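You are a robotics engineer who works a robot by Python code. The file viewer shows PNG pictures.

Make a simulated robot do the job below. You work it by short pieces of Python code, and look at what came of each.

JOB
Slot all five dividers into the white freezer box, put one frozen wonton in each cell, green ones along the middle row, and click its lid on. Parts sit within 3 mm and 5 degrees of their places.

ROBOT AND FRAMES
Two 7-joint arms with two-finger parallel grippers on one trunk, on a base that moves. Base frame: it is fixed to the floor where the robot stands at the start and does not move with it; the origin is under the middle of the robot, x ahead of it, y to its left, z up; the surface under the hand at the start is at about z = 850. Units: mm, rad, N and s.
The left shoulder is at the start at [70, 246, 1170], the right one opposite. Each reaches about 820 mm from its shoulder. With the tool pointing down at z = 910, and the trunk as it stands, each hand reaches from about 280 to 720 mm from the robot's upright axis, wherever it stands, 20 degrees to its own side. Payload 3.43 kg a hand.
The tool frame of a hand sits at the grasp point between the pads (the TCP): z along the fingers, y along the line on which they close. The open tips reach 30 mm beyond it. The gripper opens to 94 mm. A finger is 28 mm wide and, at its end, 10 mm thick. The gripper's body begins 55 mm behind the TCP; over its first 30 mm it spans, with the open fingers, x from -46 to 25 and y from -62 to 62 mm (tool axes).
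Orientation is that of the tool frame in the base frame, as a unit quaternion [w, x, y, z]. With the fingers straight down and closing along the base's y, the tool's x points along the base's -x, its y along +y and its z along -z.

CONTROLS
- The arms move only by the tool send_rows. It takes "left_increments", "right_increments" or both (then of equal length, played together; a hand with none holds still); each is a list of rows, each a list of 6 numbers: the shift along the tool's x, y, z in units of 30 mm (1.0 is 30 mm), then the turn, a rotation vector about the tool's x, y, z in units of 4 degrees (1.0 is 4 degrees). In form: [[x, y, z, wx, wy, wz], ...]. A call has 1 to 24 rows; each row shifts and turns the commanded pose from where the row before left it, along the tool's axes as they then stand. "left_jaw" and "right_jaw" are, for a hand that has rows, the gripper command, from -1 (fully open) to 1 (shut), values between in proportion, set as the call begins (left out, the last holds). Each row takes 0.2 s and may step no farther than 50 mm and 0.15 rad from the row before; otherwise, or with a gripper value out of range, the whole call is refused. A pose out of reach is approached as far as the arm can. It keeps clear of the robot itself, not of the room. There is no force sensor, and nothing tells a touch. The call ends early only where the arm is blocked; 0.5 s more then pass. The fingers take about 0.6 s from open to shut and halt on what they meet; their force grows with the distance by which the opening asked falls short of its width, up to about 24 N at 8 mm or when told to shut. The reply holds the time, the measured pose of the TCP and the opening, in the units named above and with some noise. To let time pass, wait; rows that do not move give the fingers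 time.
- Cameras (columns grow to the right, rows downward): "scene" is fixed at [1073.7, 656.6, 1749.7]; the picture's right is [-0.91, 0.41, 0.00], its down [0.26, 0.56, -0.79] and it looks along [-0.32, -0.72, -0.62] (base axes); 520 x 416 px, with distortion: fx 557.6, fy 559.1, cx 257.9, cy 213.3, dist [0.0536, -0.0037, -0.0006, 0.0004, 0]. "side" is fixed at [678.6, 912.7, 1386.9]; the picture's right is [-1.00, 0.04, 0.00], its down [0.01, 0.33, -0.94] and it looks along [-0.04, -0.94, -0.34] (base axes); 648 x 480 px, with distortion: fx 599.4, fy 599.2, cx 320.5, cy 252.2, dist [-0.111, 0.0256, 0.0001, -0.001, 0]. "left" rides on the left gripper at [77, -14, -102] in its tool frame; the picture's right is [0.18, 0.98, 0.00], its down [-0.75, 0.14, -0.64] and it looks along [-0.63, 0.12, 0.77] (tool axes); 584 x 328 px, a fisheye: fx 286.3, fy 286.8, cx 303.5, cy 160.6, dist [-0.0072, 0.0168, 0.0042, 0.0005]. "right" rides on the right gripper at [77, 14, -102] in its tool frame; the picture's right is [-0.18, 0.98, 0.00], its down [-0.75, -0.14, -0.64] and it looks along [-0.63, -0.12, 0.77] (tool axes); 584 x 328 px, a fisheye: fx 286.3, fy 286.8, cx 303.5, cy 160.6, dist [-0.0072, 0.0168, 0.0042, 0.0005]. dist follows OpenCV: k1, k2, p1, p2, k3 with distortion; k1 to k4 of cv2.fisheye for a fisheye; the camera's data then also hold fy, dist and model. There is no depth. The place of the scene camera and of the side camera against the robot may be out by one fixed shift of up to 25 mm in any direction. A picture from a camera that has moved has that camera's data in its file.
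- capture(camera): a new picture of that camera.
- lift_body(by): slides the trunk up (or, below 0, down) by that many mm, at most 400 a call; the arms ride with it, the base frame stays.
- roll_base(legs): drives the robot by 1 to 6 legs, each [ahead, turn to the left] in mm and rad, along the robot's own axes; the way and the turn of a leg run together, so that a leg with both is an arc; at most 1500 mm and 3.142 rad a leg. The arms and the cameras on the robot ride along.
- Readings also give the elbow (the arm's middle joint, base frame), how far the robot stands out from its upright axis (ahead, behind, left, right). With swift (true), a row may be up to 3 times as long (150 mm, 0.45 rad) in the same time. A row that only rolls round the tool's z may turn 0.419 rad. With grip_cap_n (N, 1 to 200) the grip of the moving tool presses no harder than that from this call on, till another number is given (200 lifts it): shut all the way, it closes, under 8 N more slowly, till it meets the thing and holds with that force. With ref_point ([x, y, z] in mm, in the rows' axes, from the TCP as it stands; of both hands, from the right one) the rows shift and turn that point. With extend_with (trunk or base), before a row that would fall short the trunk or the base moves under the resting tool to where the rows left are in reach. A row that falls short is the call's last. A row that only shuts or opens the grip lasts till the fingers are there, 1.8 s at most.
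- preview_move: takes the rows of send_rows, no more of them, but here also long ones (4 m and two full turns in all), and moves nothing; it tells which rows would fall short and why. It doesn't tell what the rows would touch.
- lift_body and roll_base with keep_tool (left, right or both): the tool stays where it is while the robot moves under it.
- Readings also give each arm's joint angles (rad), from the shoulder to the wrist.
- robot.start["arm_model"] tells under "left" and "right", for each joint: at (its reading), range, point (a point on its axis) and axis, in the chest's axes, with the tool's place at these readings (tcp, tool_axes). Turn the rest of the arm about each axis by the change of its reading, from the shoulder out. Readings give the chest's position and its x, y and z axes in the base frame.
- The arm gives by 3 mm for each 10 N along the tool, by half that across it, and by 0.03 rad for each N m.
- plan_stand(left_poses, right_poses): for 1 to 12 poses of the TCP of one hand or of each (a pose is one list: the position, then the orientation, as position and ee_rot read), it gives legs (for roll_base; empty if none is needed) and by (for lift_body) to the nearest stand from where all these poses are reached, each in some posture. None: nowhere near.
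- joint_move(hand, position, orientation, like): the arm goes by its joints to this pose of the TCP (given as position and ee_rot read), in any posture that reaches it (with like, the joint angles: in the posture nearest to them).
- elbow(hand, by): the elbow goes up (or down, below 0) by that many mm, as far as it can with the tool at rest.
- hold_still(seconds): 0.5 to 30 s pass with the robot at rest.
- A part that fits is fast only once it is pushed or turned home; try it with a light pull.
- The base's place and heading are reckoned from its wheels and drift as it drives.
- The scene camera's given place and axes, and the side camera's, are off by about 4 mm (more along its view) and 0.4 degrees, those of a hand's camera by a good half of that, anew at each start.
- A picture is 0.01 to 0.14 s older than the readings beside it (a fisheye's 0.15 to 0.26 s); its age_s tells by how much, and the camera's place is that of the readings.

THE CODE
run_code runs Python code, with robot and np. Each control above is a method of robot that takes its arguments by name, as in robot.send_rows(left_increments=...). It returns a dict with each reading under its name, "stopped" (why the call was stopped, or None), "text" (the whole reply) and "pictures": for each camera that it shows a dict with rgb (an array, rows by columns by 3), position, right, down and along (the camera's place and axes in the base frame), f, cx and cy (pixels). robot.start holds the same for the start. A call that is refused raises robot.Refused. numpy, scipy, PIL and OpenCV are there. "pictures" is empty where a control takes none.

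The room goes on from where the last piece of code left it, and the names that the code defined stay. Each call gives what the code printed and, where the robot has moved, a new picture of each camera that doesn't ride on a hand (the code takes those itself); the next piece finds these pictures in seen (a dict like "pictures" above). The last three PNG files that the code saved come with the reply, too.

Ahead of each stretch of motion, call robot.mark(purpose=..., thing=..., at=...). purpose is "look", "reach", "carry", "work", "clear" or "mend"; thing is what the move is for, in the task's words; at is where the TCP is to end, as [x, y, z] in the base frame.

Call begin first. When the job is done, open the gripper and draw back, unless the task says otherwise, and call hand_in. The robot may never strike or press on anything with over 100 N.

Request:
begin()

```text
The code runs in /workdir/runs/start0.
t: 0.0
left_position: [584.5, 58.5, 1160.0]
left_ee_rot: [0.0, 0.0, 1.0, 0.0]
left_gripper_width: 93.9
left_joint angles: [2.423, -0.126, 0.44, 1.009, 0.326, -1.717, 0.969]
left_elbow: [278.7, 195.8, 1370.2]
right_position: [430.8, -401.9, 1132.3]
right_ee_rot: [0.001, 0.0, 1.0, -0.001]
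right_gripper_width: 94.0
right_joint angles: [2.909, -0.056, -0.496, 1.864, 0.541, -1.3, -0.19]
right_elbow: [165.2, -244.2, 1445.0]
trunk travel left (down, up): [-750.0, 90.0]
robot x, y, heading: [1.4, -1.2, 0.001]
stands out: [644.0, 272.0, 309.0, 466.0]
chest position: [-0.6, -0.6, 1170.7]
chest axes: [[1.0, 0.0, -0.0001], [0.0, 1.0, 0.0001], [0.0001, -0.0001, 1.0]]
at 0 s; pictures: scene, side
```

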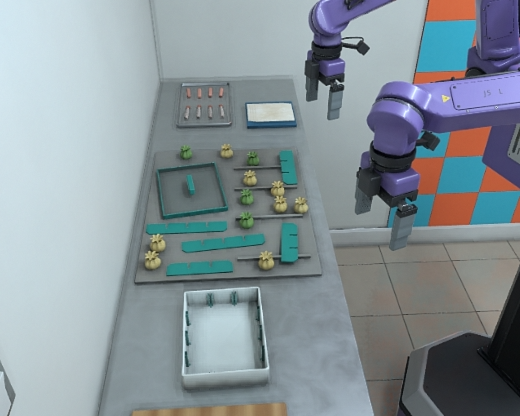

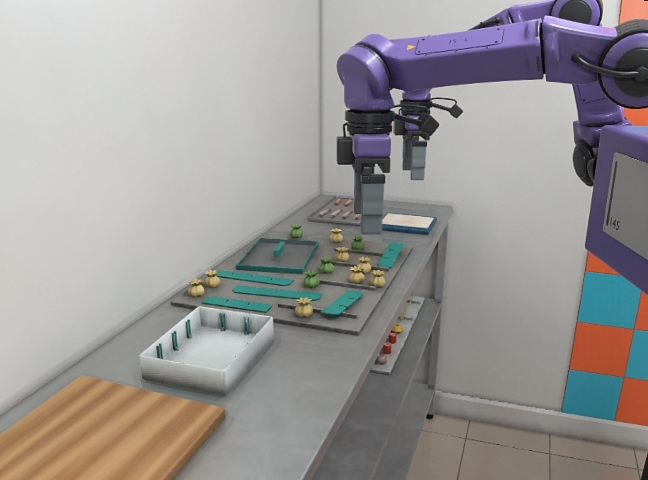

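```python
import cv2, json
from PIL import Image
print(robot.start.keys())
print(robot.start['text'])
print(robot.start['arm_model'])
P={}
for c in ['scene','side','left','right']:
    r=robot.capture(camera=c)
    p=r['pictures'][c]; P[c]=p
    print(c,{k:v for k,v in p.items() if k!='rgb'})
def save(a,name,s=1,box=None):
    if box is not None:
        a=a[box[1]:box[3],box[0]:box[2]]
    a=cv2.resize(a,None,fx=s,fy=s,interpolation=cv2.INTER_CUBIC)
    Image.fromarray(a).save(name)
save(P['scene']['rgb'],'a.png',5,(120,130,340,400))
save(P['left']['rgb'],'b.png',2.5)
save(P['right']['rgb'],'c.png',2.5)
```

```text
dict_keys(['stopped', 'text', 't', 'left_position', 'left_ee_rot', 'left_gripper_width', 'left_joint angles', 'left_elbow', 'right_position', 'right_ee_rot', 'right_gripper_width', 'right_joint angles', 'right_elbow', 'trunk travel left (down, up)', 'robot x, y, heading', 'stands out', 'chest position', 'chest axes', 'pictures', 'arm_model'])
t: 0.0
left_position: [584.5, 58.5, 1160.0]
left_ee_rot: [0.0, 0.0, 1.0, 0.0]
left_gripper_width: 93.9
left_joint angles: [2.423, -0.126, 0.44, 1.009, 0.326, -1.717, 0.969]
left_elbow: [278.7, 195.8, 1370.2]
right_position: [430.8, -401.9, 1132.3]
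right_ee_rot: [0.001, 0.0, 1.0, -0.001]
right_gripper_width: 94.0
right_joint angles: [2.909, -0.056, -0.496, 1.864, 0.541, -1.3, -0.19]
right_elbow: [165.2, -244.2, 1445.0]
trunk travel left (down, up): [-750.0, 90.0]
robot x, y, heading: [1.4, -1.2, 0.001]
stands out: [644.0, 272.0, 309.0, 466.0]
chest position: [-0.6, -0.6, 1170.7]
chest axes: [[1.0, 0.0, -0.0001], [0.0, 1.0, 0.0001], [0.0001, -0.0001, 1.0]]
{'left': {'at': [2.42217, -0.12514, 0.4407, 1.00845, 0.32585, -1.71758, 0.96848], 'range': [[-1.15192, 2.96706], [-0.40143, 2.56563], [-2.56563, 2.56563], [0.03491, 2.51327], [-2.86234, 2.86234], [-2.86234, 2.86234], [-3.00197, 3.00197]], 'point': [[69.8, 177.2, 0.1], [69.8, 246.4, 0.1], [126.6, 235.6, 64.9], [278.2, 197.7, 197.3], [380.2, 155.9, 211.1], [583.6, 59.3, 179.3], [583.6, 59.3, 124.3]], 'axis': [[0.0, -1.0, 0.0001], [-0.7523, 0.0001, 0.6588], [-0.6537, 0.1247, -0.7464], [0.3953, 0.8974, -0.1962], [-0.8945, 0.4246, 0.14], [-0.7137, -0.4905, 0.5], [-0.0004, 0.0003, 1.0]], 'slides': [False, False, False, False, False, False, False], 'tcp': [583.7, 59.2, -10.7], 'tool_axes': [[-1.0, -0.0001, -0.0004], [-0.0001, 1.0, -0.0003], [0.0004, -0.0003, -1.0]]}, 'right': {'at': [2.90999, -0.05603, -0.4948, 1.86401, 0.54053, -1.30097, -0.19076], 'range': [[-1.15192, 2.96706], [-0.40143, 2.56563], [-2.56563, 2.56563], [0.03491, 2.51327], [-2.86234, 2.86234], [-2.86234, 2.86234], [-3.00197, 3.00197]], 'point': [[69.8, -176.9, 0.1], [69.8, -246.2, 0.1], [89.7, -241.3, 84.5], [161.7, -244.0, 276.3], [256.9, -296.8, 254.2], [429.7, -403.7, 152.0], [429.7, -403.7, 97.0]], 'axis': [[0.0, -1.0, 0.0001], [0.9733, 0.0, -0.2294], [0.2291, 0.056, 0.9718], [0.4509, 0.8786, -0.157], [0.7596, -0.4701, -0.4494], [-0.1637, -0.8504, -0.5001], [0.0006, -0.0002, -1.0]], 'slides': [False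, False, False, False, False, False, False], 'tcp': [429.8, -403.8, -38.0], 'tool_axes': [[-1.0, -0.0002, -0.0006], [-0.0002, 1.0, -0.0002], [0.0006, -0.0002, -1.0]]}}
scene {'position': array([1073.7,  656.6, 1749.7]), 'right': array([-0.9113,  0.4116,  0.    ]), 'down': array([ 0.255 ,  0.5646, -0.785 ]), 'along': array([-0.3231, -0.7154, -0.6195]), 'f': 557.6, 'cx': 257.9, 'cy': 213.3, 'fy': 559.1, 'dist': array([ 0.0536, -0.0037, -0.0006,  0.0004,  0.    ]), 'model': 'radial', 'age_s': 0.044}
side {'position': array([ 678.6,  912.7, 1386.9]), 'right': array([-0.9992,  0.0392,  0.    ]), 'down': array([ 0.0131,  0.3349, -0.9422]), 'along': array([-0.0369, -0.9414, -0.3351]), 'f': 599.4, 'cx': 320.5, 'cy': 252.2, 'fy': 599.2, 'dist': array([-1.11e-01,  2.56e-02,  1.00e-04, -1.00e-03,  0.00e+00]), 'model': 'radial', 'age_s': 0.106}
left {'position': array([ 506.1,   44.4, 1259.9]), 'right': array([-1.830e-01,  9.831e-01, -5.000e-04]), 'down': array([0.7542, 0.1407, 0.6414]), 'along': array([ 0.6306,  0.117 , -0.7672]), 'f': 286.3, 'cx': 303.5, 'cy': 160.6, 'fy': 286.8, 'dist': array([-0.0072,  0.0168,  0.0042,  0.0005]), 'model': 'fisheye', 'age_s': 0.223}
right {'position': array([ 353.4, -389.4, 1232.7]), 'right': array([ 1.848e-01,  9.827e-01, -7.000e-04]), 'down': array([ 0.7533, -0.1413,  0.6423]), 'along': array([ 0.6312, -0.1193, -0.7664]), 'f': 286.3, 'cx': 303.5, 'cy': 160.6, 'fy': 286.8, 'dist': array([-0.0072,  0.0168,  0.0042,  0.0005]), 'model': 'fisheye', 'age_s': 0.175}
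at 0 s; pictures: a.png, b.png, c.png
```

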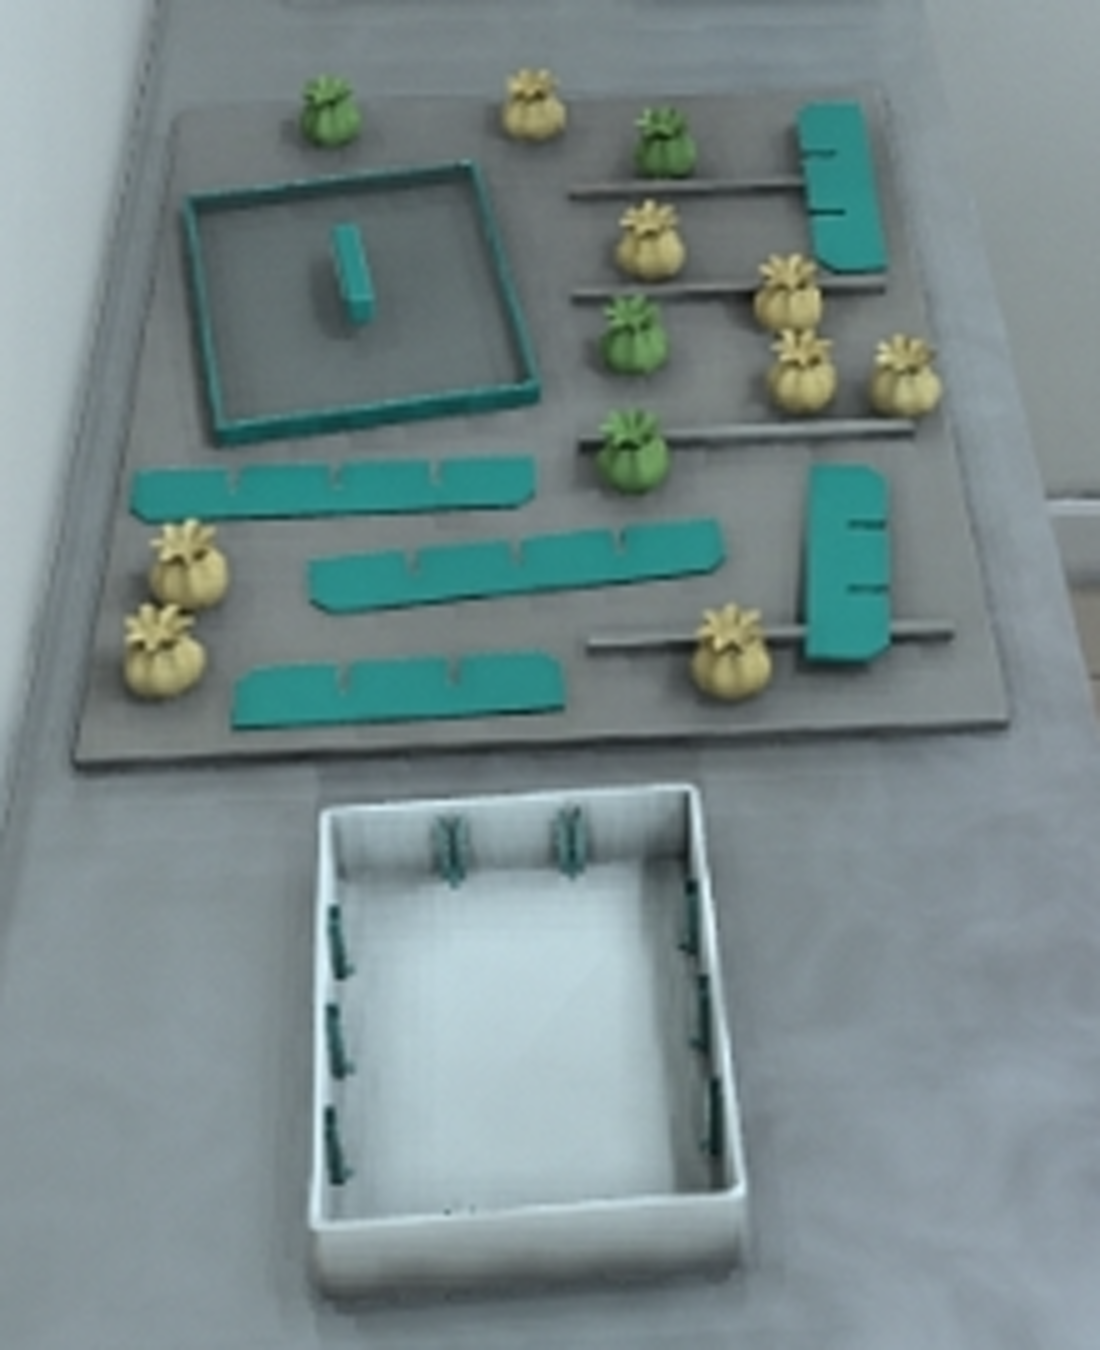

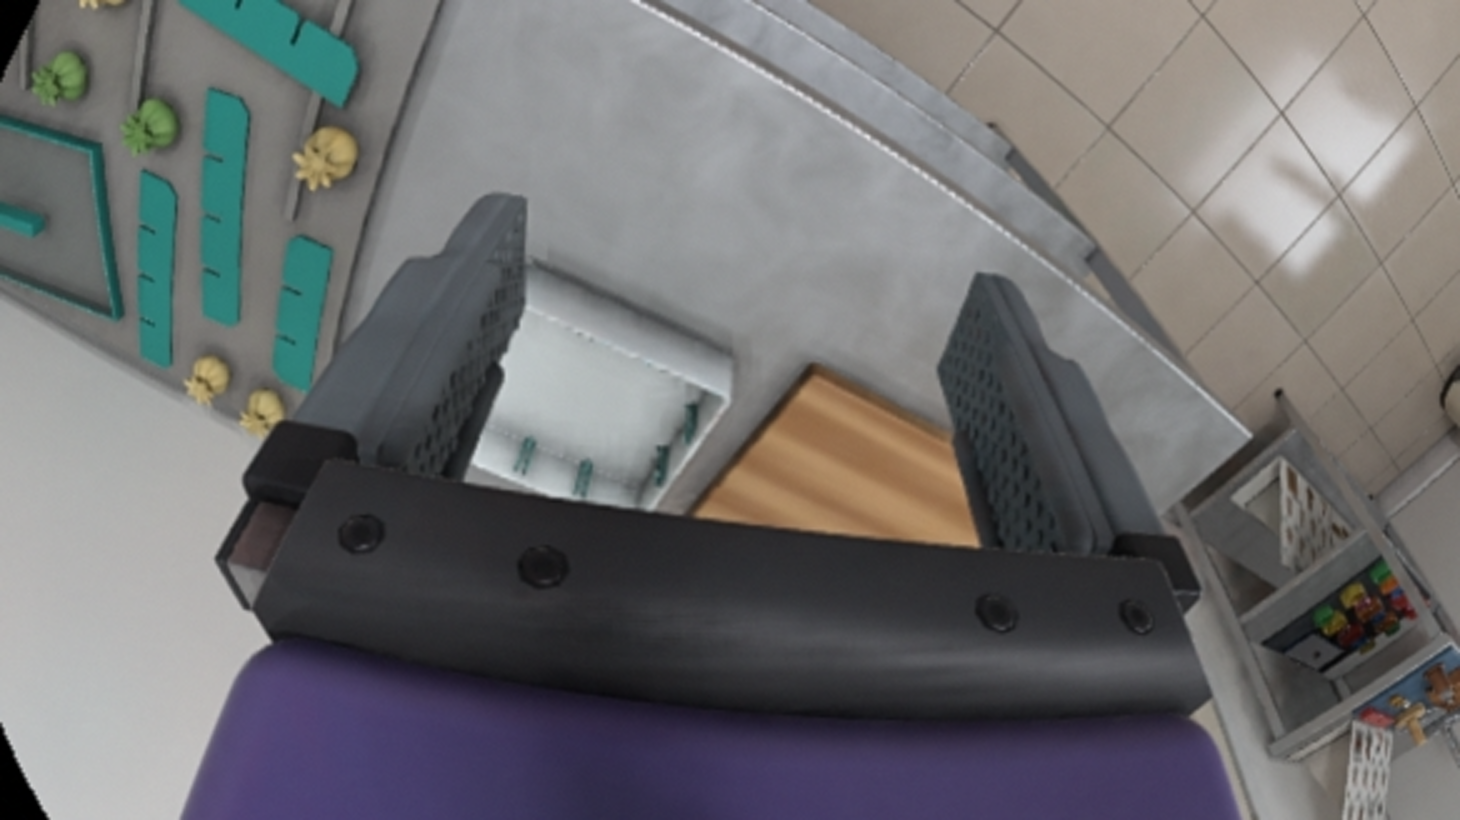

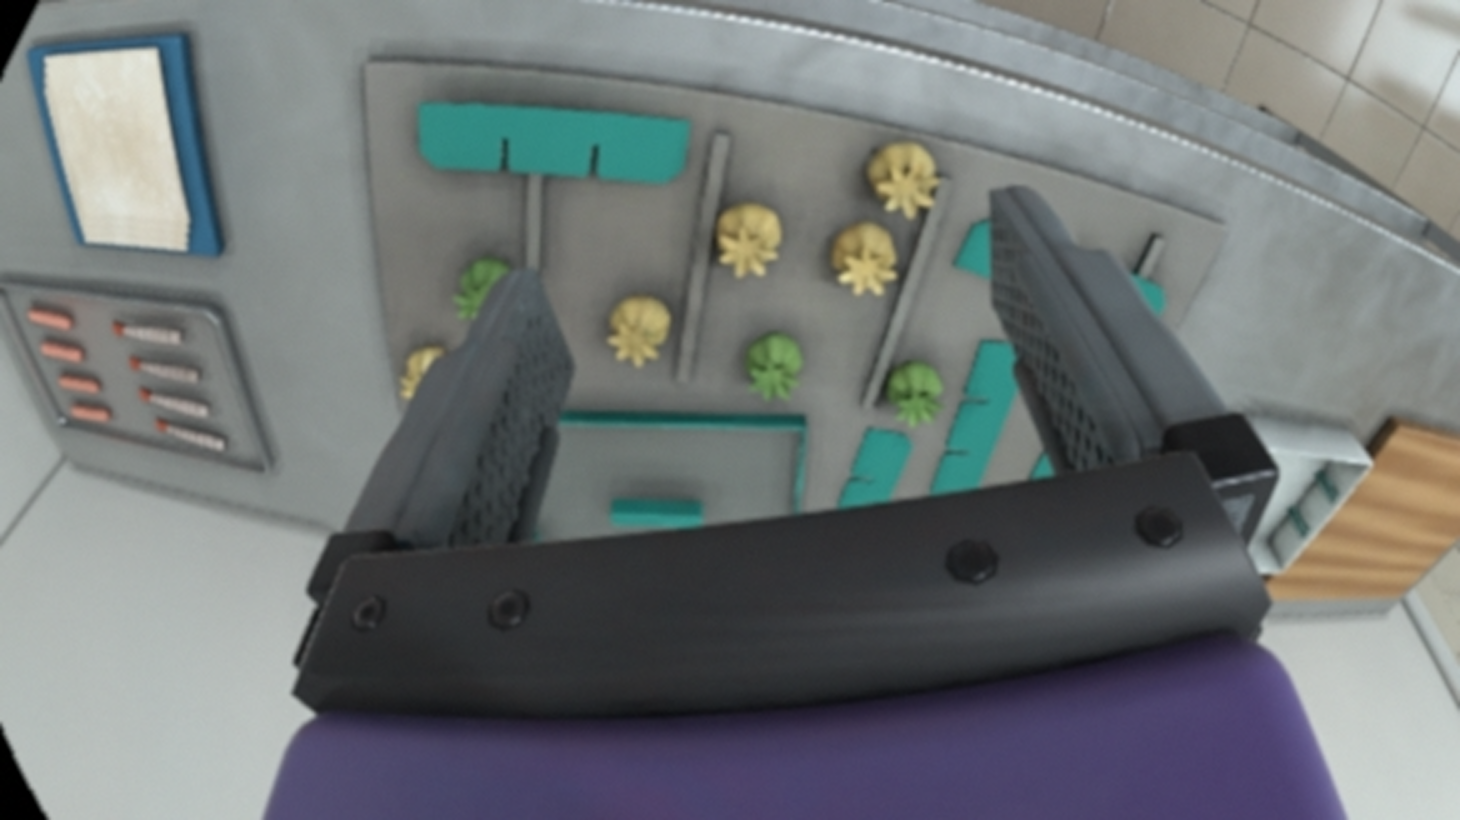

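```python
from scipy.spatial.transform import Rotation as Rot
from scipy.optimize import least_squares
def grab(c,n=6):
    acc=None
    for i in range(n):
        p=robot.capture(camera=c)['pictures'][c]
        if acc is None: acc=p['rgb'].astype(np.float32); ps=[p]
        else: acc+=p['rgb']; ps.append(p)
    q=dict(ps[-1]); q['rgb']=np.clip(acc/n+0.5,0,255).astype(np.uint8)
    for k in ['position','right','down','along']: q[k]=np.mean([x[k] for x in ps],0)
    return q
def camR(p):
    M=np.array([p['right'],p['down'],p['along']]); U,S,Vt=np.linalg.svd(M); return U@Vt
def proj(p,X):
    X=np.atleast_2d(np.array(X,float)); c=(X-p['position'])@camR(p).T
    d=p['dist']
    if p['model']=='fisheye':
        r=np.hypot(c[:,0],c[:,1]); th=np.arctan2(r,c[:,2])
        td=th*(1+d[0]*th**2+d[1]*th**4+d[2]*th**6+d[3]*th**8)
        s=td/np.maximum(r,1e-9); x=c[:,0]*s; y=c[:,1]*s
    else:
        a=c[:,0]/c[:,2]; b=c[:,1]/c[:,2]; r2=a*a+b*b
        k=1+d[0]*r2+d[1]*r2**2+d[4]*r2**3
        x=a*k+2*d[2]*a*b+d[3]*(r2+2*a*a); y=b*k+d[2]*(r2+2*b*b)+2*d[3]*a*b
    return np.stack([p['f']*x+p['cx'],p['fy']*y+p['cy']],1)
def ray(p,uv):
    uv=np.atleast_2d(np.array(uv,float)); d=p['dist']
    x=(uv[:,0]-p['cx'])/p['f']; y=(uv[:,1]-p['cy'])/p['fy']
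    if p['model']=='fisheye':
        td=np.hypot(x,y); th=td.copy()
        for i in range(20): th=td/(1+d[0]*th**2+d[1]*th**4+d[2]*th**6+d[3]*th**8)
        s=np.sin(th)/np.maximum(td,1e-9); v=np.stack([x*s,y*s,np.cos(th)],1)
    else:
        K=np.array([[p['f'],0,p['cx']],[0,p['fy'],p['cy']],[0,0,1]])
        u=cv2.undistortPoints(uv.reshape(-1,1,2),K,np.array(d)).reshape(-1,2)
        v=np.c_[u,np.ones(len(u))]; v/=np.linalg.norm(v,axis=1)[:,None]
    return v@camR(p)
def onz(p,uv,z):
    v=ray(p,uv); t=(z-p['position'][2])/v[:,2]; return p['position']+v*t[:,None]
def tri(obs):
    A=np.zeros((3,3)); b=np.zeros(3)
    for p,uv in obs:
        v=ray(p,uv)[0]; M=np.eye(3)-np.outer(v,v); A+=M; b+=M@p['position']
    X=np.linalg.solve(A,b)
    return X,[np.round(proj(p,X)[0]-uv,1) for p,uv in obs]
def ortho(p,z,x0,x1,y0,y1,s=2,grid=50):
    # picture: right = +x, up = +y
    xs=np.arange(x0,x1,1/s); ys=np.arange(y1,y0,-1/s)
    X,Y=np.meshgrid(xs,ys); uv=proj(p,np.c_[X.ravel(),Y.ravel(),np.full(X.size,z)]).astype(np.float32)
    im=cv2.remap(p['rgb'],uv[:,0].reshape(X.shape),uv[:,1].reshape(X.shape),cv2.INTER_CUBIC)
    if grid:
        for gx in range(int(np.ceil(x0/grid))*grid,int(x1),grid):
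            for gy in range(int(np.ceil(y0/grid))*grid,int(y1),grid):
                cv2.drawMarker(im,(int(round((gx-x0)*s)),int(round((y1-gy)*s))),(255,0,0),cv2.MARKER_CROSS,7,1)
            cv2.putText(im,str(gx),(int((gx-x0)*s)-12,12),0,0.4,(255,255,0),1)
        for gy in range(int(np.ceil(y0/grid))*grid,int(y1),grid):
            cv2.putText(im,str(gy),(2,int((y1-gy)*s)+4),0,0.4,(255,255,0),1)
    return im
def sv(a,n): Image.fromarray(a).save(n)
P0={c:grab(c,10) for c in ['scene','side','left','right']}
save(P0['side']['rgb'],'a.png',5,(130,210,430,400))
sv(ortho(P0['scene'],856,350,1100,-600,300,1.5),'b.png')
sv(ortho(P0['right'],856,350,1100,-600,300,1.5),'c.png')
```

```text
at 0 s; pictures: a.png, b.png, c.png
```

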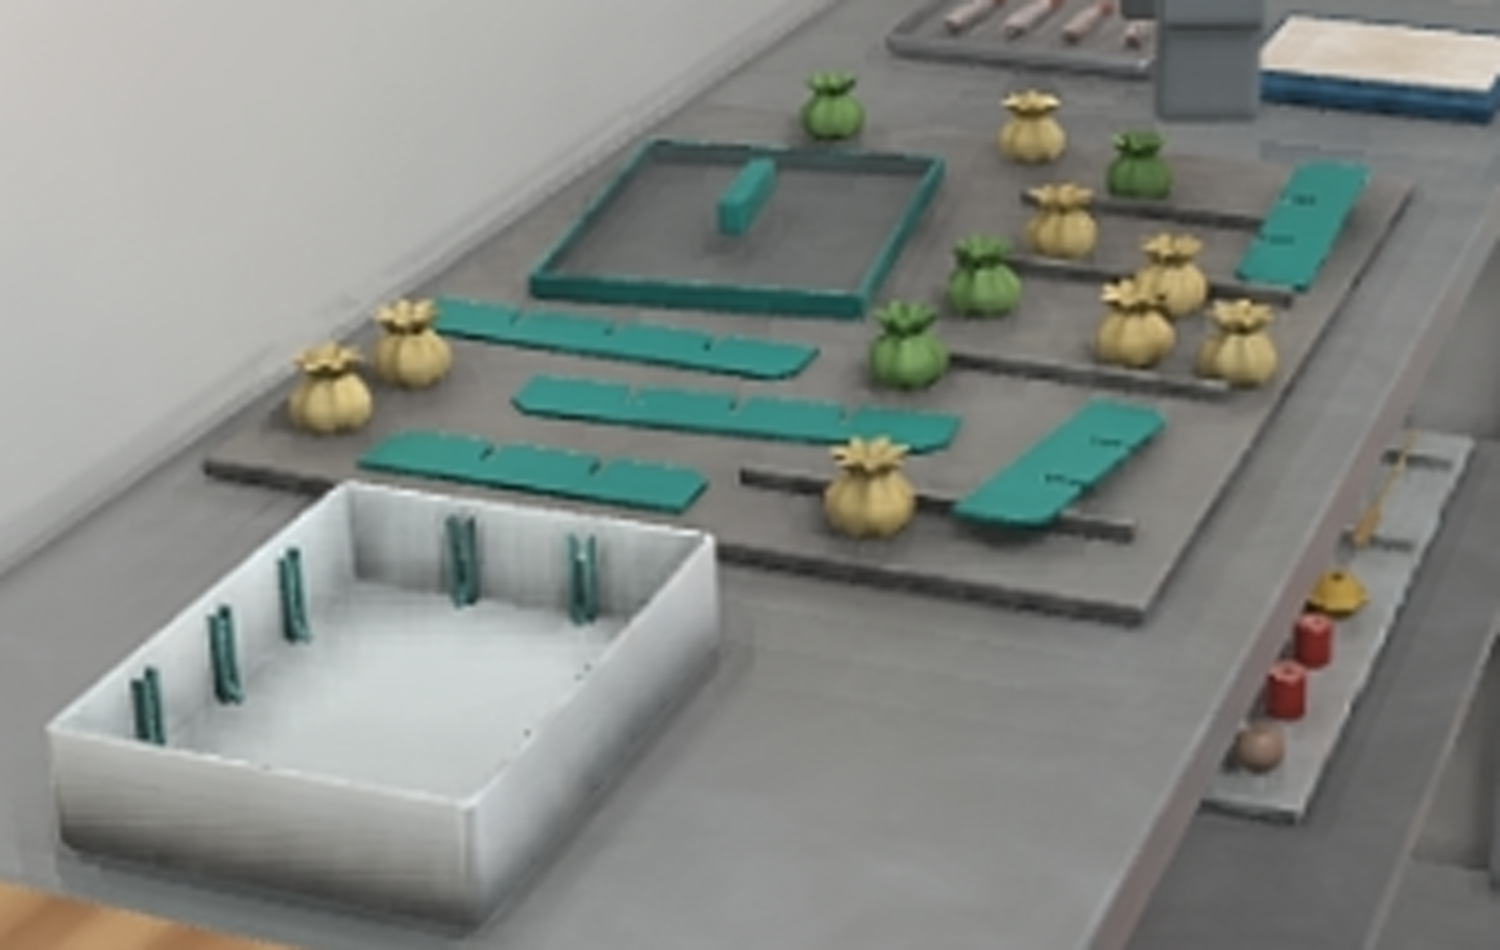

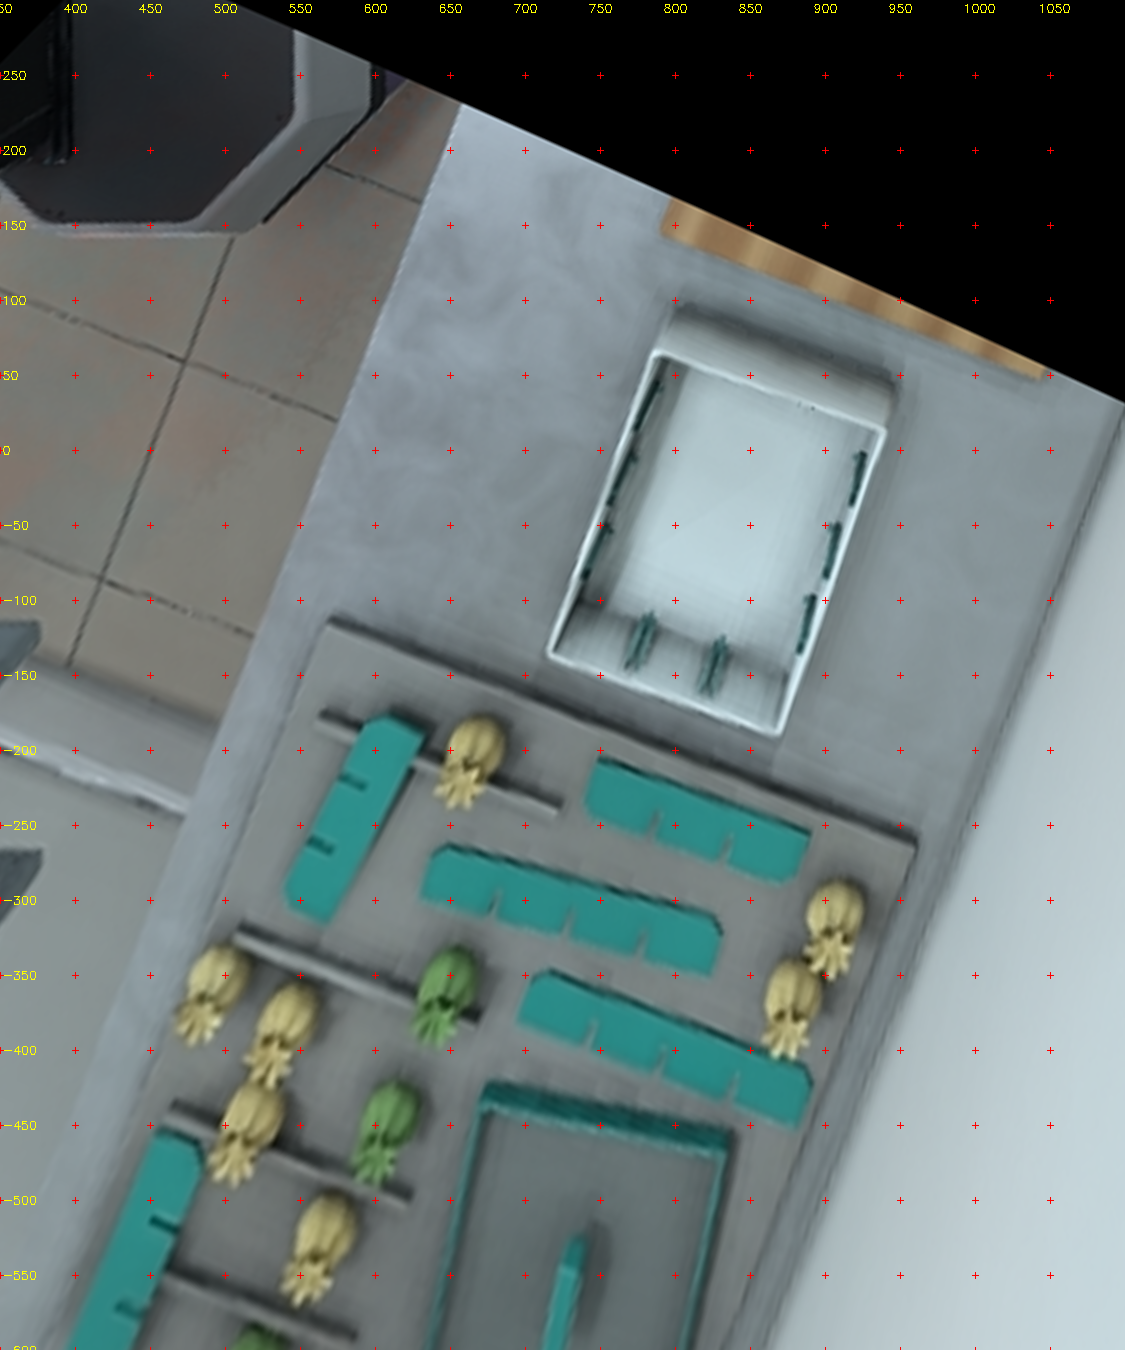

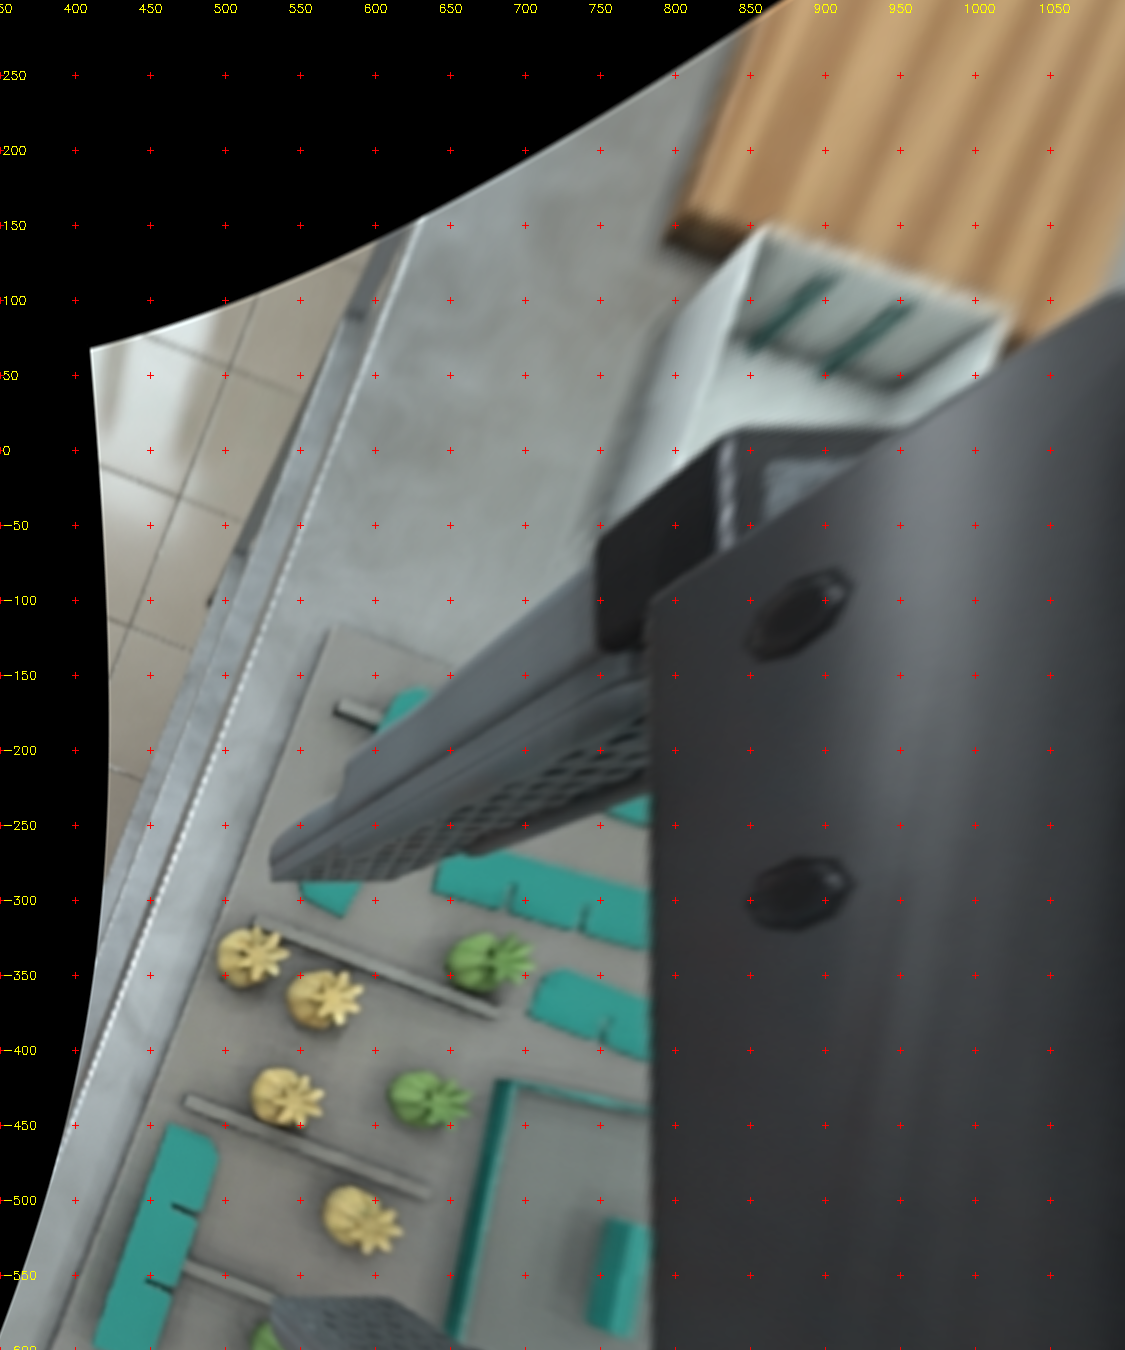

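```python
TH=np.radians(-20.0)
def Rz(a): return np.array([[np.cos(a),-np.sin(a),0],[np.sin(a),np.cos(a),0],[0,0,1.]])
def tocam(p,R,t=np.zeros(3)):
    # express camera in a frame F, where X_F = R @ X + t
    q=dict(p); q['position']=R@p['position']+t
    for k in ['right','down','along']: q[k]=R@p[k]
    return q
T0={c:tocam(P0[c],Rz(-TH)) for c in P0}
sv(ortho(T0['scene'],856,480,1080,-520,420,1.5),'a.png')
save(P0['side']['rgb'],'b.png',3,(300,200,648,480))
save(P0['scene']['rgb'],'c.png',4,(280,150,520,416))
```

```text
at 0 s; pictures: a.png, b.png, c.png
```

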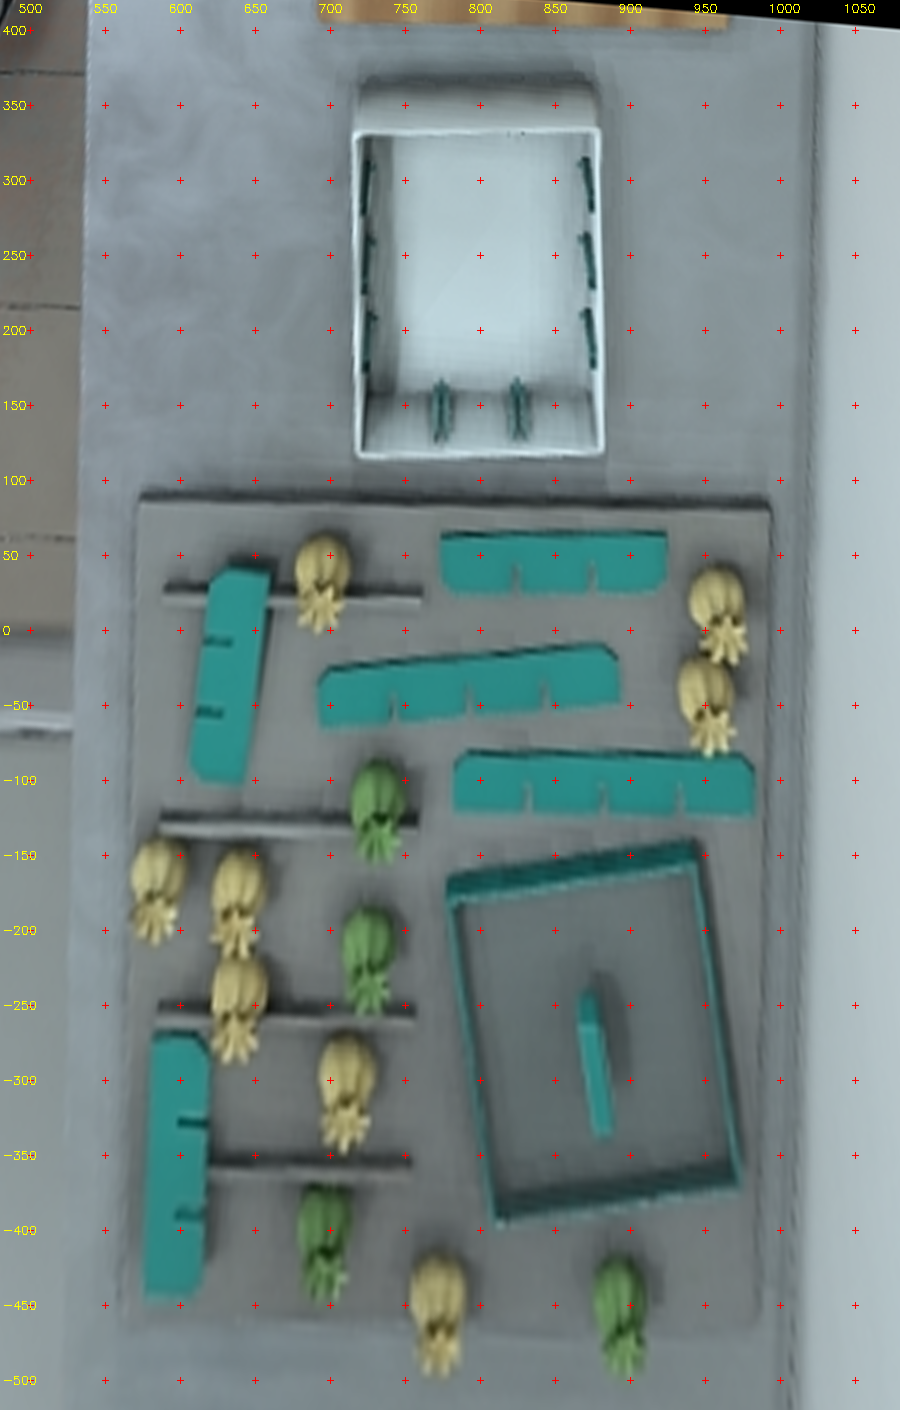

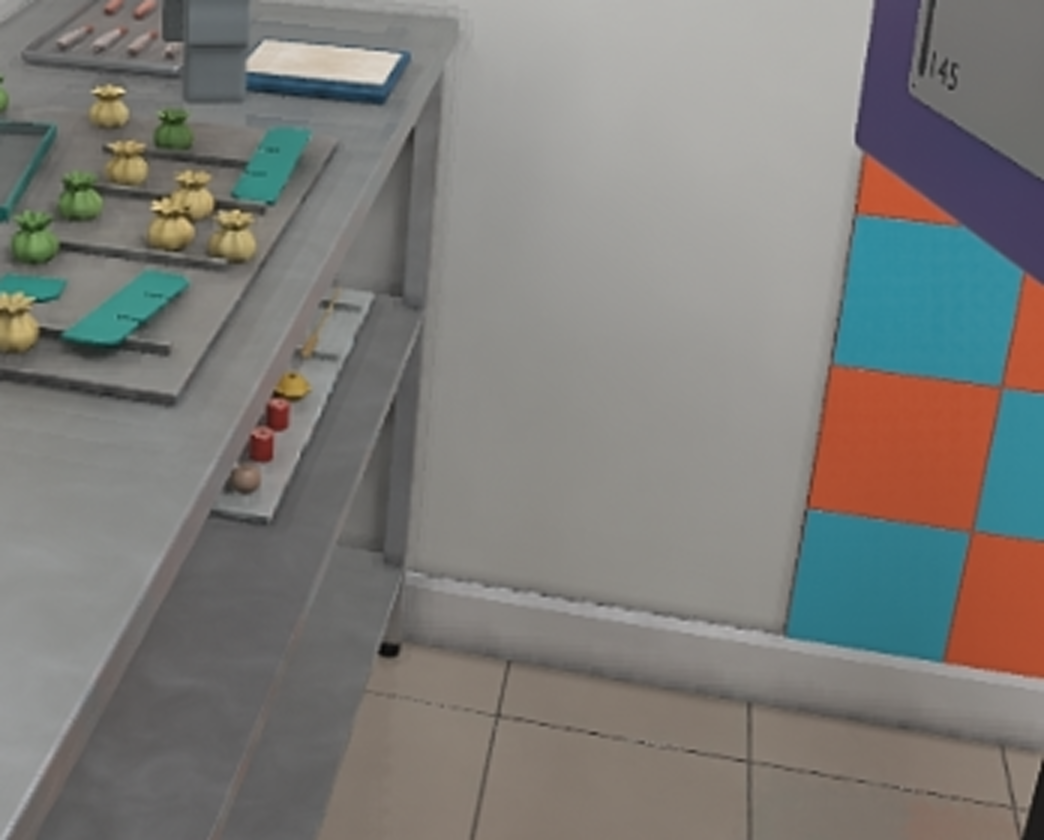

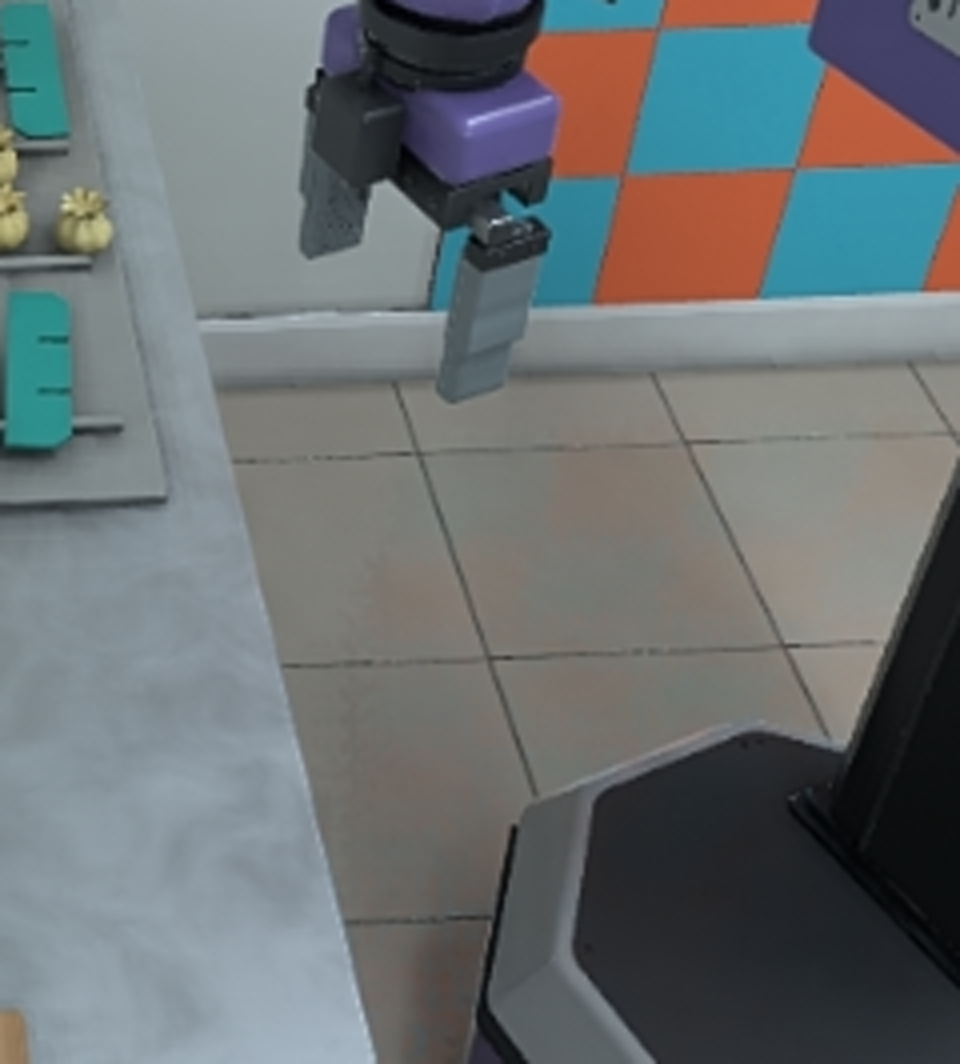

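```python
def px(X,Y,s,off=(0,0)): return np.array([(X+0.5)/s-0.5+off[0],(Y+0.5)/s-0.5+off[1]])
sc=lambda X,Y:('scene',px(X,Y,5,(120,130))); sd=lambda X,Y:('side',px(X,Y,5,(130,210)))
lf=lambda X,Y:('left',px(X,Y,2.5)); rt=lambda X,Y:('right',px(X,Y,2.5))
F={
'boxFL':[sc(314,1226),sd(50,728)],
'boxNL':[sc(742,1192),sd(472,803),lf(731,397),rt(1369,462)],
'boxFR':[sc(322,812),sd(345,483)],
'boxNR':[sc(695,786),sd(712,536)],
'trayFL':[sc(76,760),sd(204,463)],
'trayNL':[sc(1007,718),sd(1143,607),rt(1224,222)],
'trayNR':[sc(885,88),sd(1413,187),rt(366,62)],
'S1topF':[sc(232,727),sd(358,462),lf(305,390)],
'S1topN':[sc(565,707),sd(686,508),lf(332,248)],
'L1topN':[sc(719,519),sd(961,416),lf(209,88),rt(982,340)],
'L1topF':[sc(309,562),sd(534,375),lf(203,318)],
'L2topN':[sc(534,456),sd(818,347),lf(142,170),rt(868,429)],
'L2topF':[sc(135,471),lf(141,358)],
'S2topL':[sc(806,657),sd(955,513),lf(342,106)],
'S2topR':[sc(813,465),sd(1097,401),rt(955,264)],
'S3topL':[sc(886,267),sd(1305,287),rt(690,122)],
'S3topR':[sc(858,102),sd(1369,166),rt(420,103)],
'lidNL':[sc(535,384),sd(865,298),lf(99,146),rt(805,417)],
'lidFL':[sc(219,428),sd(531,277),lf(119,318)],
'lidNR':[sc(471,161),sd(944,157)],
'lidFR':[sc(184,200),sd(650,141)],
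}
def corr(p,d):
    q=dict(p); R=Rot.from_rotvec(d[3:6]).as_matrix()
    q['position']=p['position']+d[:3]
    for k in ['right','down','along']: q[k]=R@p[k]
    return q
names=list(F); cams=['scene','side','left','right']
X0=np.array([tri([(T0[c],uv) for c,uv in F[n]])[0] for n in names])
def res(x):
    sh=x[24:27]; r=[]; C={}
    for i,c in enumerate(cams):
        d=x[6*i:6*i+6].copy()
        r+=list(d[:3]/(4 if i<2 else 2))+list(d[3:]/np.radians(0.4 if i<2 else 0.25))
        if i<2: d[:3]+=sh
        C[c]=corr(T0[c],d)
    r+=list(sh/15)
    X=x[27:].reshape(-1,3)
    for n,Xi in zip(names,X):
        for c,uv in F[n]: r+=list((proj(C[c],Xi)[0]-uv)/0.6)
    res.C=C
    return np.array(r)
s=least_squares(res,np.r_[np.zeros(27),X0.ravel()],loss='soft_l1',x_scale='jac'); res(s.x)
np.set_printoptions(precision=2,suppress=True,linewidth=160)
print(s.x[:24].reshape(4,6)*[1,1,1,57.3,57.3,57.3],s.x[24:27],s.cost)
C0=res.C
for n,Xi in zip(names,s.x[27:].reshape(-1,3)): print(n,Xi,[np.round(proj(C0[c],Xi)[0]-uv,1) for c,uv in F[n]])
B0={c:tocam(C0[c],Rz(TH)) for c in C0}
for z in [0,100,200,250,300]:
    print(z,onz(B0['scene'],[px(*q,4,(280,150)) for q in [(755,722),(528,800),(515,828),(480,1010),(592,800),(572,950),(750,732)]],z)[:,:2].round(0).tolist())
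```

```text
[[-0.78 -2.64  0.27  0.18 -0.17 -0.23]
 [ 1.14  1.53 -0.51 -0.07  0.22  0.29]
 [-0.51  0.66 -0.51 -0.02  0.14  0.14]
 [ 0.42 -0.44  0.57  0.01 -0.12 -0.11]] [  4.8  -15.91  -3.37] 17.709392382191034
boxFL [877.52 350.76 897.16] [array([ 0., -0.]), array([-0.,  0.])]
boxNL [723.61 350.3  898.96] [array([-0. , -0.1]), array([-0.1,  0.1]), array([-0.2,  0.1]), array([ 0.3, -0.2])]
boxFR [879.78 147.83 896.82] [array([ 0.1, -0.2]), array([-0.1,  0.1])]
boxNR [724.81 149.9  899.89] [array([-0.1,  0.2]), array([ 0.2, -0.1])]
trayFL [994.45  67.82 854.84] [array([-0.2,  0.3]), array([ 0.2, -0.2])]
trayNL [577.39  79.45 859.39] [array([ 0.3, -0.1]), array([0.3, 0.3]), array([-0.2,  0.8])]
trayNR [ 566.2  -453.36  858.45] [array([-1.5,  0.6]), array([ 0.2, -0.8]), array([ 0. , -0.2])]
S1topF [926.32  55.51 859.46] [array([-0.3, -0.4]), array([0.3, 0.1]), array([0.4, 0. ])]
S1topN [775.69  58.56 862.21] [array([ 0.2, -0.3]), array([-0.3,  0.2]), array([-0., -0.])]
L1topN [696.46 -62.08 864.68] [array([-0.3, -0.1]), array([ 0.2, -0. ]), array([0.1, 0.1]), array([ 0.1, -0.1])]
L1topF [894.28 -48.   864.02] [array([-0.2, -0.2]), array([-0.1, -0.4]), array([ 0.6, -0.5])]
L2topN [ 783.48 -117.4   864.65] [array([ 0.2, -0. ]), array([ 0.1, -0.1]), array([0.2, 0.3]), array([-0.1, -0.2])]
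L2topF [ 981.61 -122.34  864.77] [array([-0. , -0.1]), array([ 0.1, -0. ])]
S2topL [665.52  45.6  871.64] [array([-0., -0.]), array([-0.5, -0.2]), array([ 0.1, -0.4])]
S2topR [646.01 -98.02 864.82] [array([-0.1,  0.2]), array([-0.2, -0.3]), array([ 0. , -0.2])]
S3topL [ 586.97 -263.31  864.97] [array([-0. ,  0.1]), array([-0. , -0.1]), array([-0., -0.])]
S3topR [ 583.8  -409.68  879.47] [array([ 0.2, -0.2]), array([-0. ,  0.2]), array([-0. ,  0.1])]
lidNL [ 777.4  -164.06  869.54] [array([1.6, 1.3]), array([0., 1.]), array([-1.3,  0. ]), array([-0.1,  0.7])]
lidFL [ 940.8  -144.06  869.75] [array([0. , 0.6]), array([0.2, 0.1]), array([-0.5,  0.2])]
lidNR [ 810.12 -381.29  869.38] [array([ 0.1, -0.1]), array([-0.1,  0.1])]
lidFR [ 970.85 -354.3   869.78] [array([ 0.1, -0.2]), array([-0.2,  0.2])]
0 [[-285.0, -342.0], [-24.0, -356.0], [7.0, -335.0], [152.0, -189.0], [-80.0, -331.0], [41.0, -206.0], [-272.0, -335.0]]
100 [[-207.0, -286.0], [39.0, -299.0], [68.0, -279.0], [205.0, -142.0], [-14.0, -276.0], [100.0, -157.0], [-195.0, -279.0]]
200 [[-130.0, -230.0], [101.0, -242.0], [129.0, -223.0], [258.0, -95.0], [52.0, -220.0], [159.0, -109.0], [-118.0, -223.0]]
250 [[-91.0, -202.0], [133.0, -214.0], [159.0, -195.0], [284.0, -71.0], [85.0, -193.0], [189.0, -85.0], [-80.0, -195.0]]
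300 [[-52.0, -174.0], [164.0, -185.0], [190.0, -168.0], [310.0, -47.0], [118.0, -165.0], [218.0, -61.0], [-41.0, -168.0]]
at 0 s; pictures: none, as the robot has not moved
```

```python
AM=robot.start['arm_model']
def rodr(a,t):
    K=np.array([[0,-a[2],a[1]],[a[2],0,-a[0]],[-a[1],a[0],0]]); return np.eye(3)+np.sin(t)*K+(1-np.cos(t))*K@K
ARM={}
for h in AM:
    m=AM[h]; ax=np.array(m['axis']); ax/=np.linalg.norm(ax,axis=1)[:,None]
    ARM[h]=dict(q0=np.array(m['at']),pt=np.array(m['point']),ax=ax,tcp=np.array(m['tcp']),R=np.array(m['tool_axes']).T,lim=np.array(m['range']))
def fk(h,q):
    A=ARM[h]; R=np.eye(3); t=np.zeros(3); pts=[]; axs=[]
    for i in range(7):
        pts.append(R@A['pt'][i]+t); axs.append(R@A['ax'][i])
        Ri=rodr(A['ax'][i],q[i]-A['q0'][i]); t=R@(A['pt'][i]-Ri@A['pt'][i])+t; R=R@Ri
    return R@A['tcp']+t,R@A['R'],np.array(pts),np.array(axs)
def ik(h,p,R,q,it=60,mid=0.05):
    A=ARM[h]; q=np.array(q,float); lo,hi=A['lim'].T
    for k in range(it):
        pp,RR,pts,axs=fk(h,q)
        e=np.r_[(p-pp)/300,Rot.from_matrix(R@RR.T).as_rotvec()]
        J=np.r_[np.cross(axs,pp-pts).T/300,axs.T]
        Ji=J.T@np.linalg.inv(J@J.T+1e-4*np.eye(6))
        g=np.maximum(0,0.35-(q-lo))-np.maximum(0,0.35-(hi-q))
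        dq=Ji@e+(np.eye(7)-Ji@J)@(g*0.5)*(k<it-8)
        n=np.abs(dq).max()
        if n>0.3: dq*=0.3/n
        q=np.clip(q+dq,lo+0.02,hi-0.02)
        if n<1e-4: break
    pp,RR,pts,axs=fk(h,q)
    return q,np.linalg.norm(p-pp),np.linalg.norm(Rot.from_matrix(R@RR.T).as_rotvec())
RD=np.diag([-1.,1,-1])
def Rx(a): return Rot.from_rotvec([a,0,0]).as_matrix()
def Ry(a): return Rot.from_rotvec([0,a,0]).as_matrix()
rad=np.radians
def down(yaw,tilt=0,roll=0): return Rz(rad(yaw))@Ry(-rad(tilt))@Rx(rad(roll))@RD   # tilt: fingers lean away from camera side
def quat(R): q=Rot.from_matrix(R).as_quat(); return [q[3],q[0],q[1],q[2]]
def q2R(q): return Rot.from_quat([q[1],q[2],q[3],q[0]]).as_matrix()
def tochest(st,p,R):
    M=Rz(-rad(st[2])); return M@(np.array(p,float)-[st[0],st[1],st[3]]),M@R
def test(h,st,p,R,q=None):
    pc,Rc=tochest(st,p,R); q,e,er=ik(h,pc,Rc,ARM[h]['q0'] if q is None else q)
    return q,e,er
for pose in [([801,250,900],'L'),([900,250,900],'L'),([950,-35,900],'L')]:
    p=Rz(TH)@np.array(pose[0],float)
    try:
        r=robot.plan_stand(left_poses=[list(p)+quat(Rz(TH)@RD)]); print(r['text'])
    except Exception as e: print(e)
p1=Rz(TH)@np.array([826,250,900.]); p2=Rz(TH)@np.array([845,-30,892.]); p3=Rz(TH)@np.array([950,-35,892.]); p4=Rz(TH)@np.array([851,325,900.])
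print(robot.plan_stand(left_poses=[list(p1)+quat(Rz(TH)@RD)],right_poses=[list(p2)+quat(Rz(TH)@RD)])['text'])
print(robot.plan_stand(left_poses=[list(p4)+quat(Rz(TH)@RD)],right_poses=[list(p3)+quat(Rz(TH)@RD)])['text'])
sv(np.hstack([ortho(B0['scene'],z,-300,400,-400,100,0.8) for z in (130,200)]),'a.png')
```

```text
legs: [[225.0, 0.0], [0.0, -0.524]]
by: 0.0
legs: [[225.0, 0.0], [0.0, -1.047]]
by: 0.0
legs: [[0.0, -1.107], [335.4, 0.0], [0.0, 0.059]]
by: 0.0
legs: [[0.0, 0.244], [309.2, 0.0], [0.0, -0.506]]
by: -100.0
legs: None
by: None
at 0 s; pictures: scene, side, a.png
```

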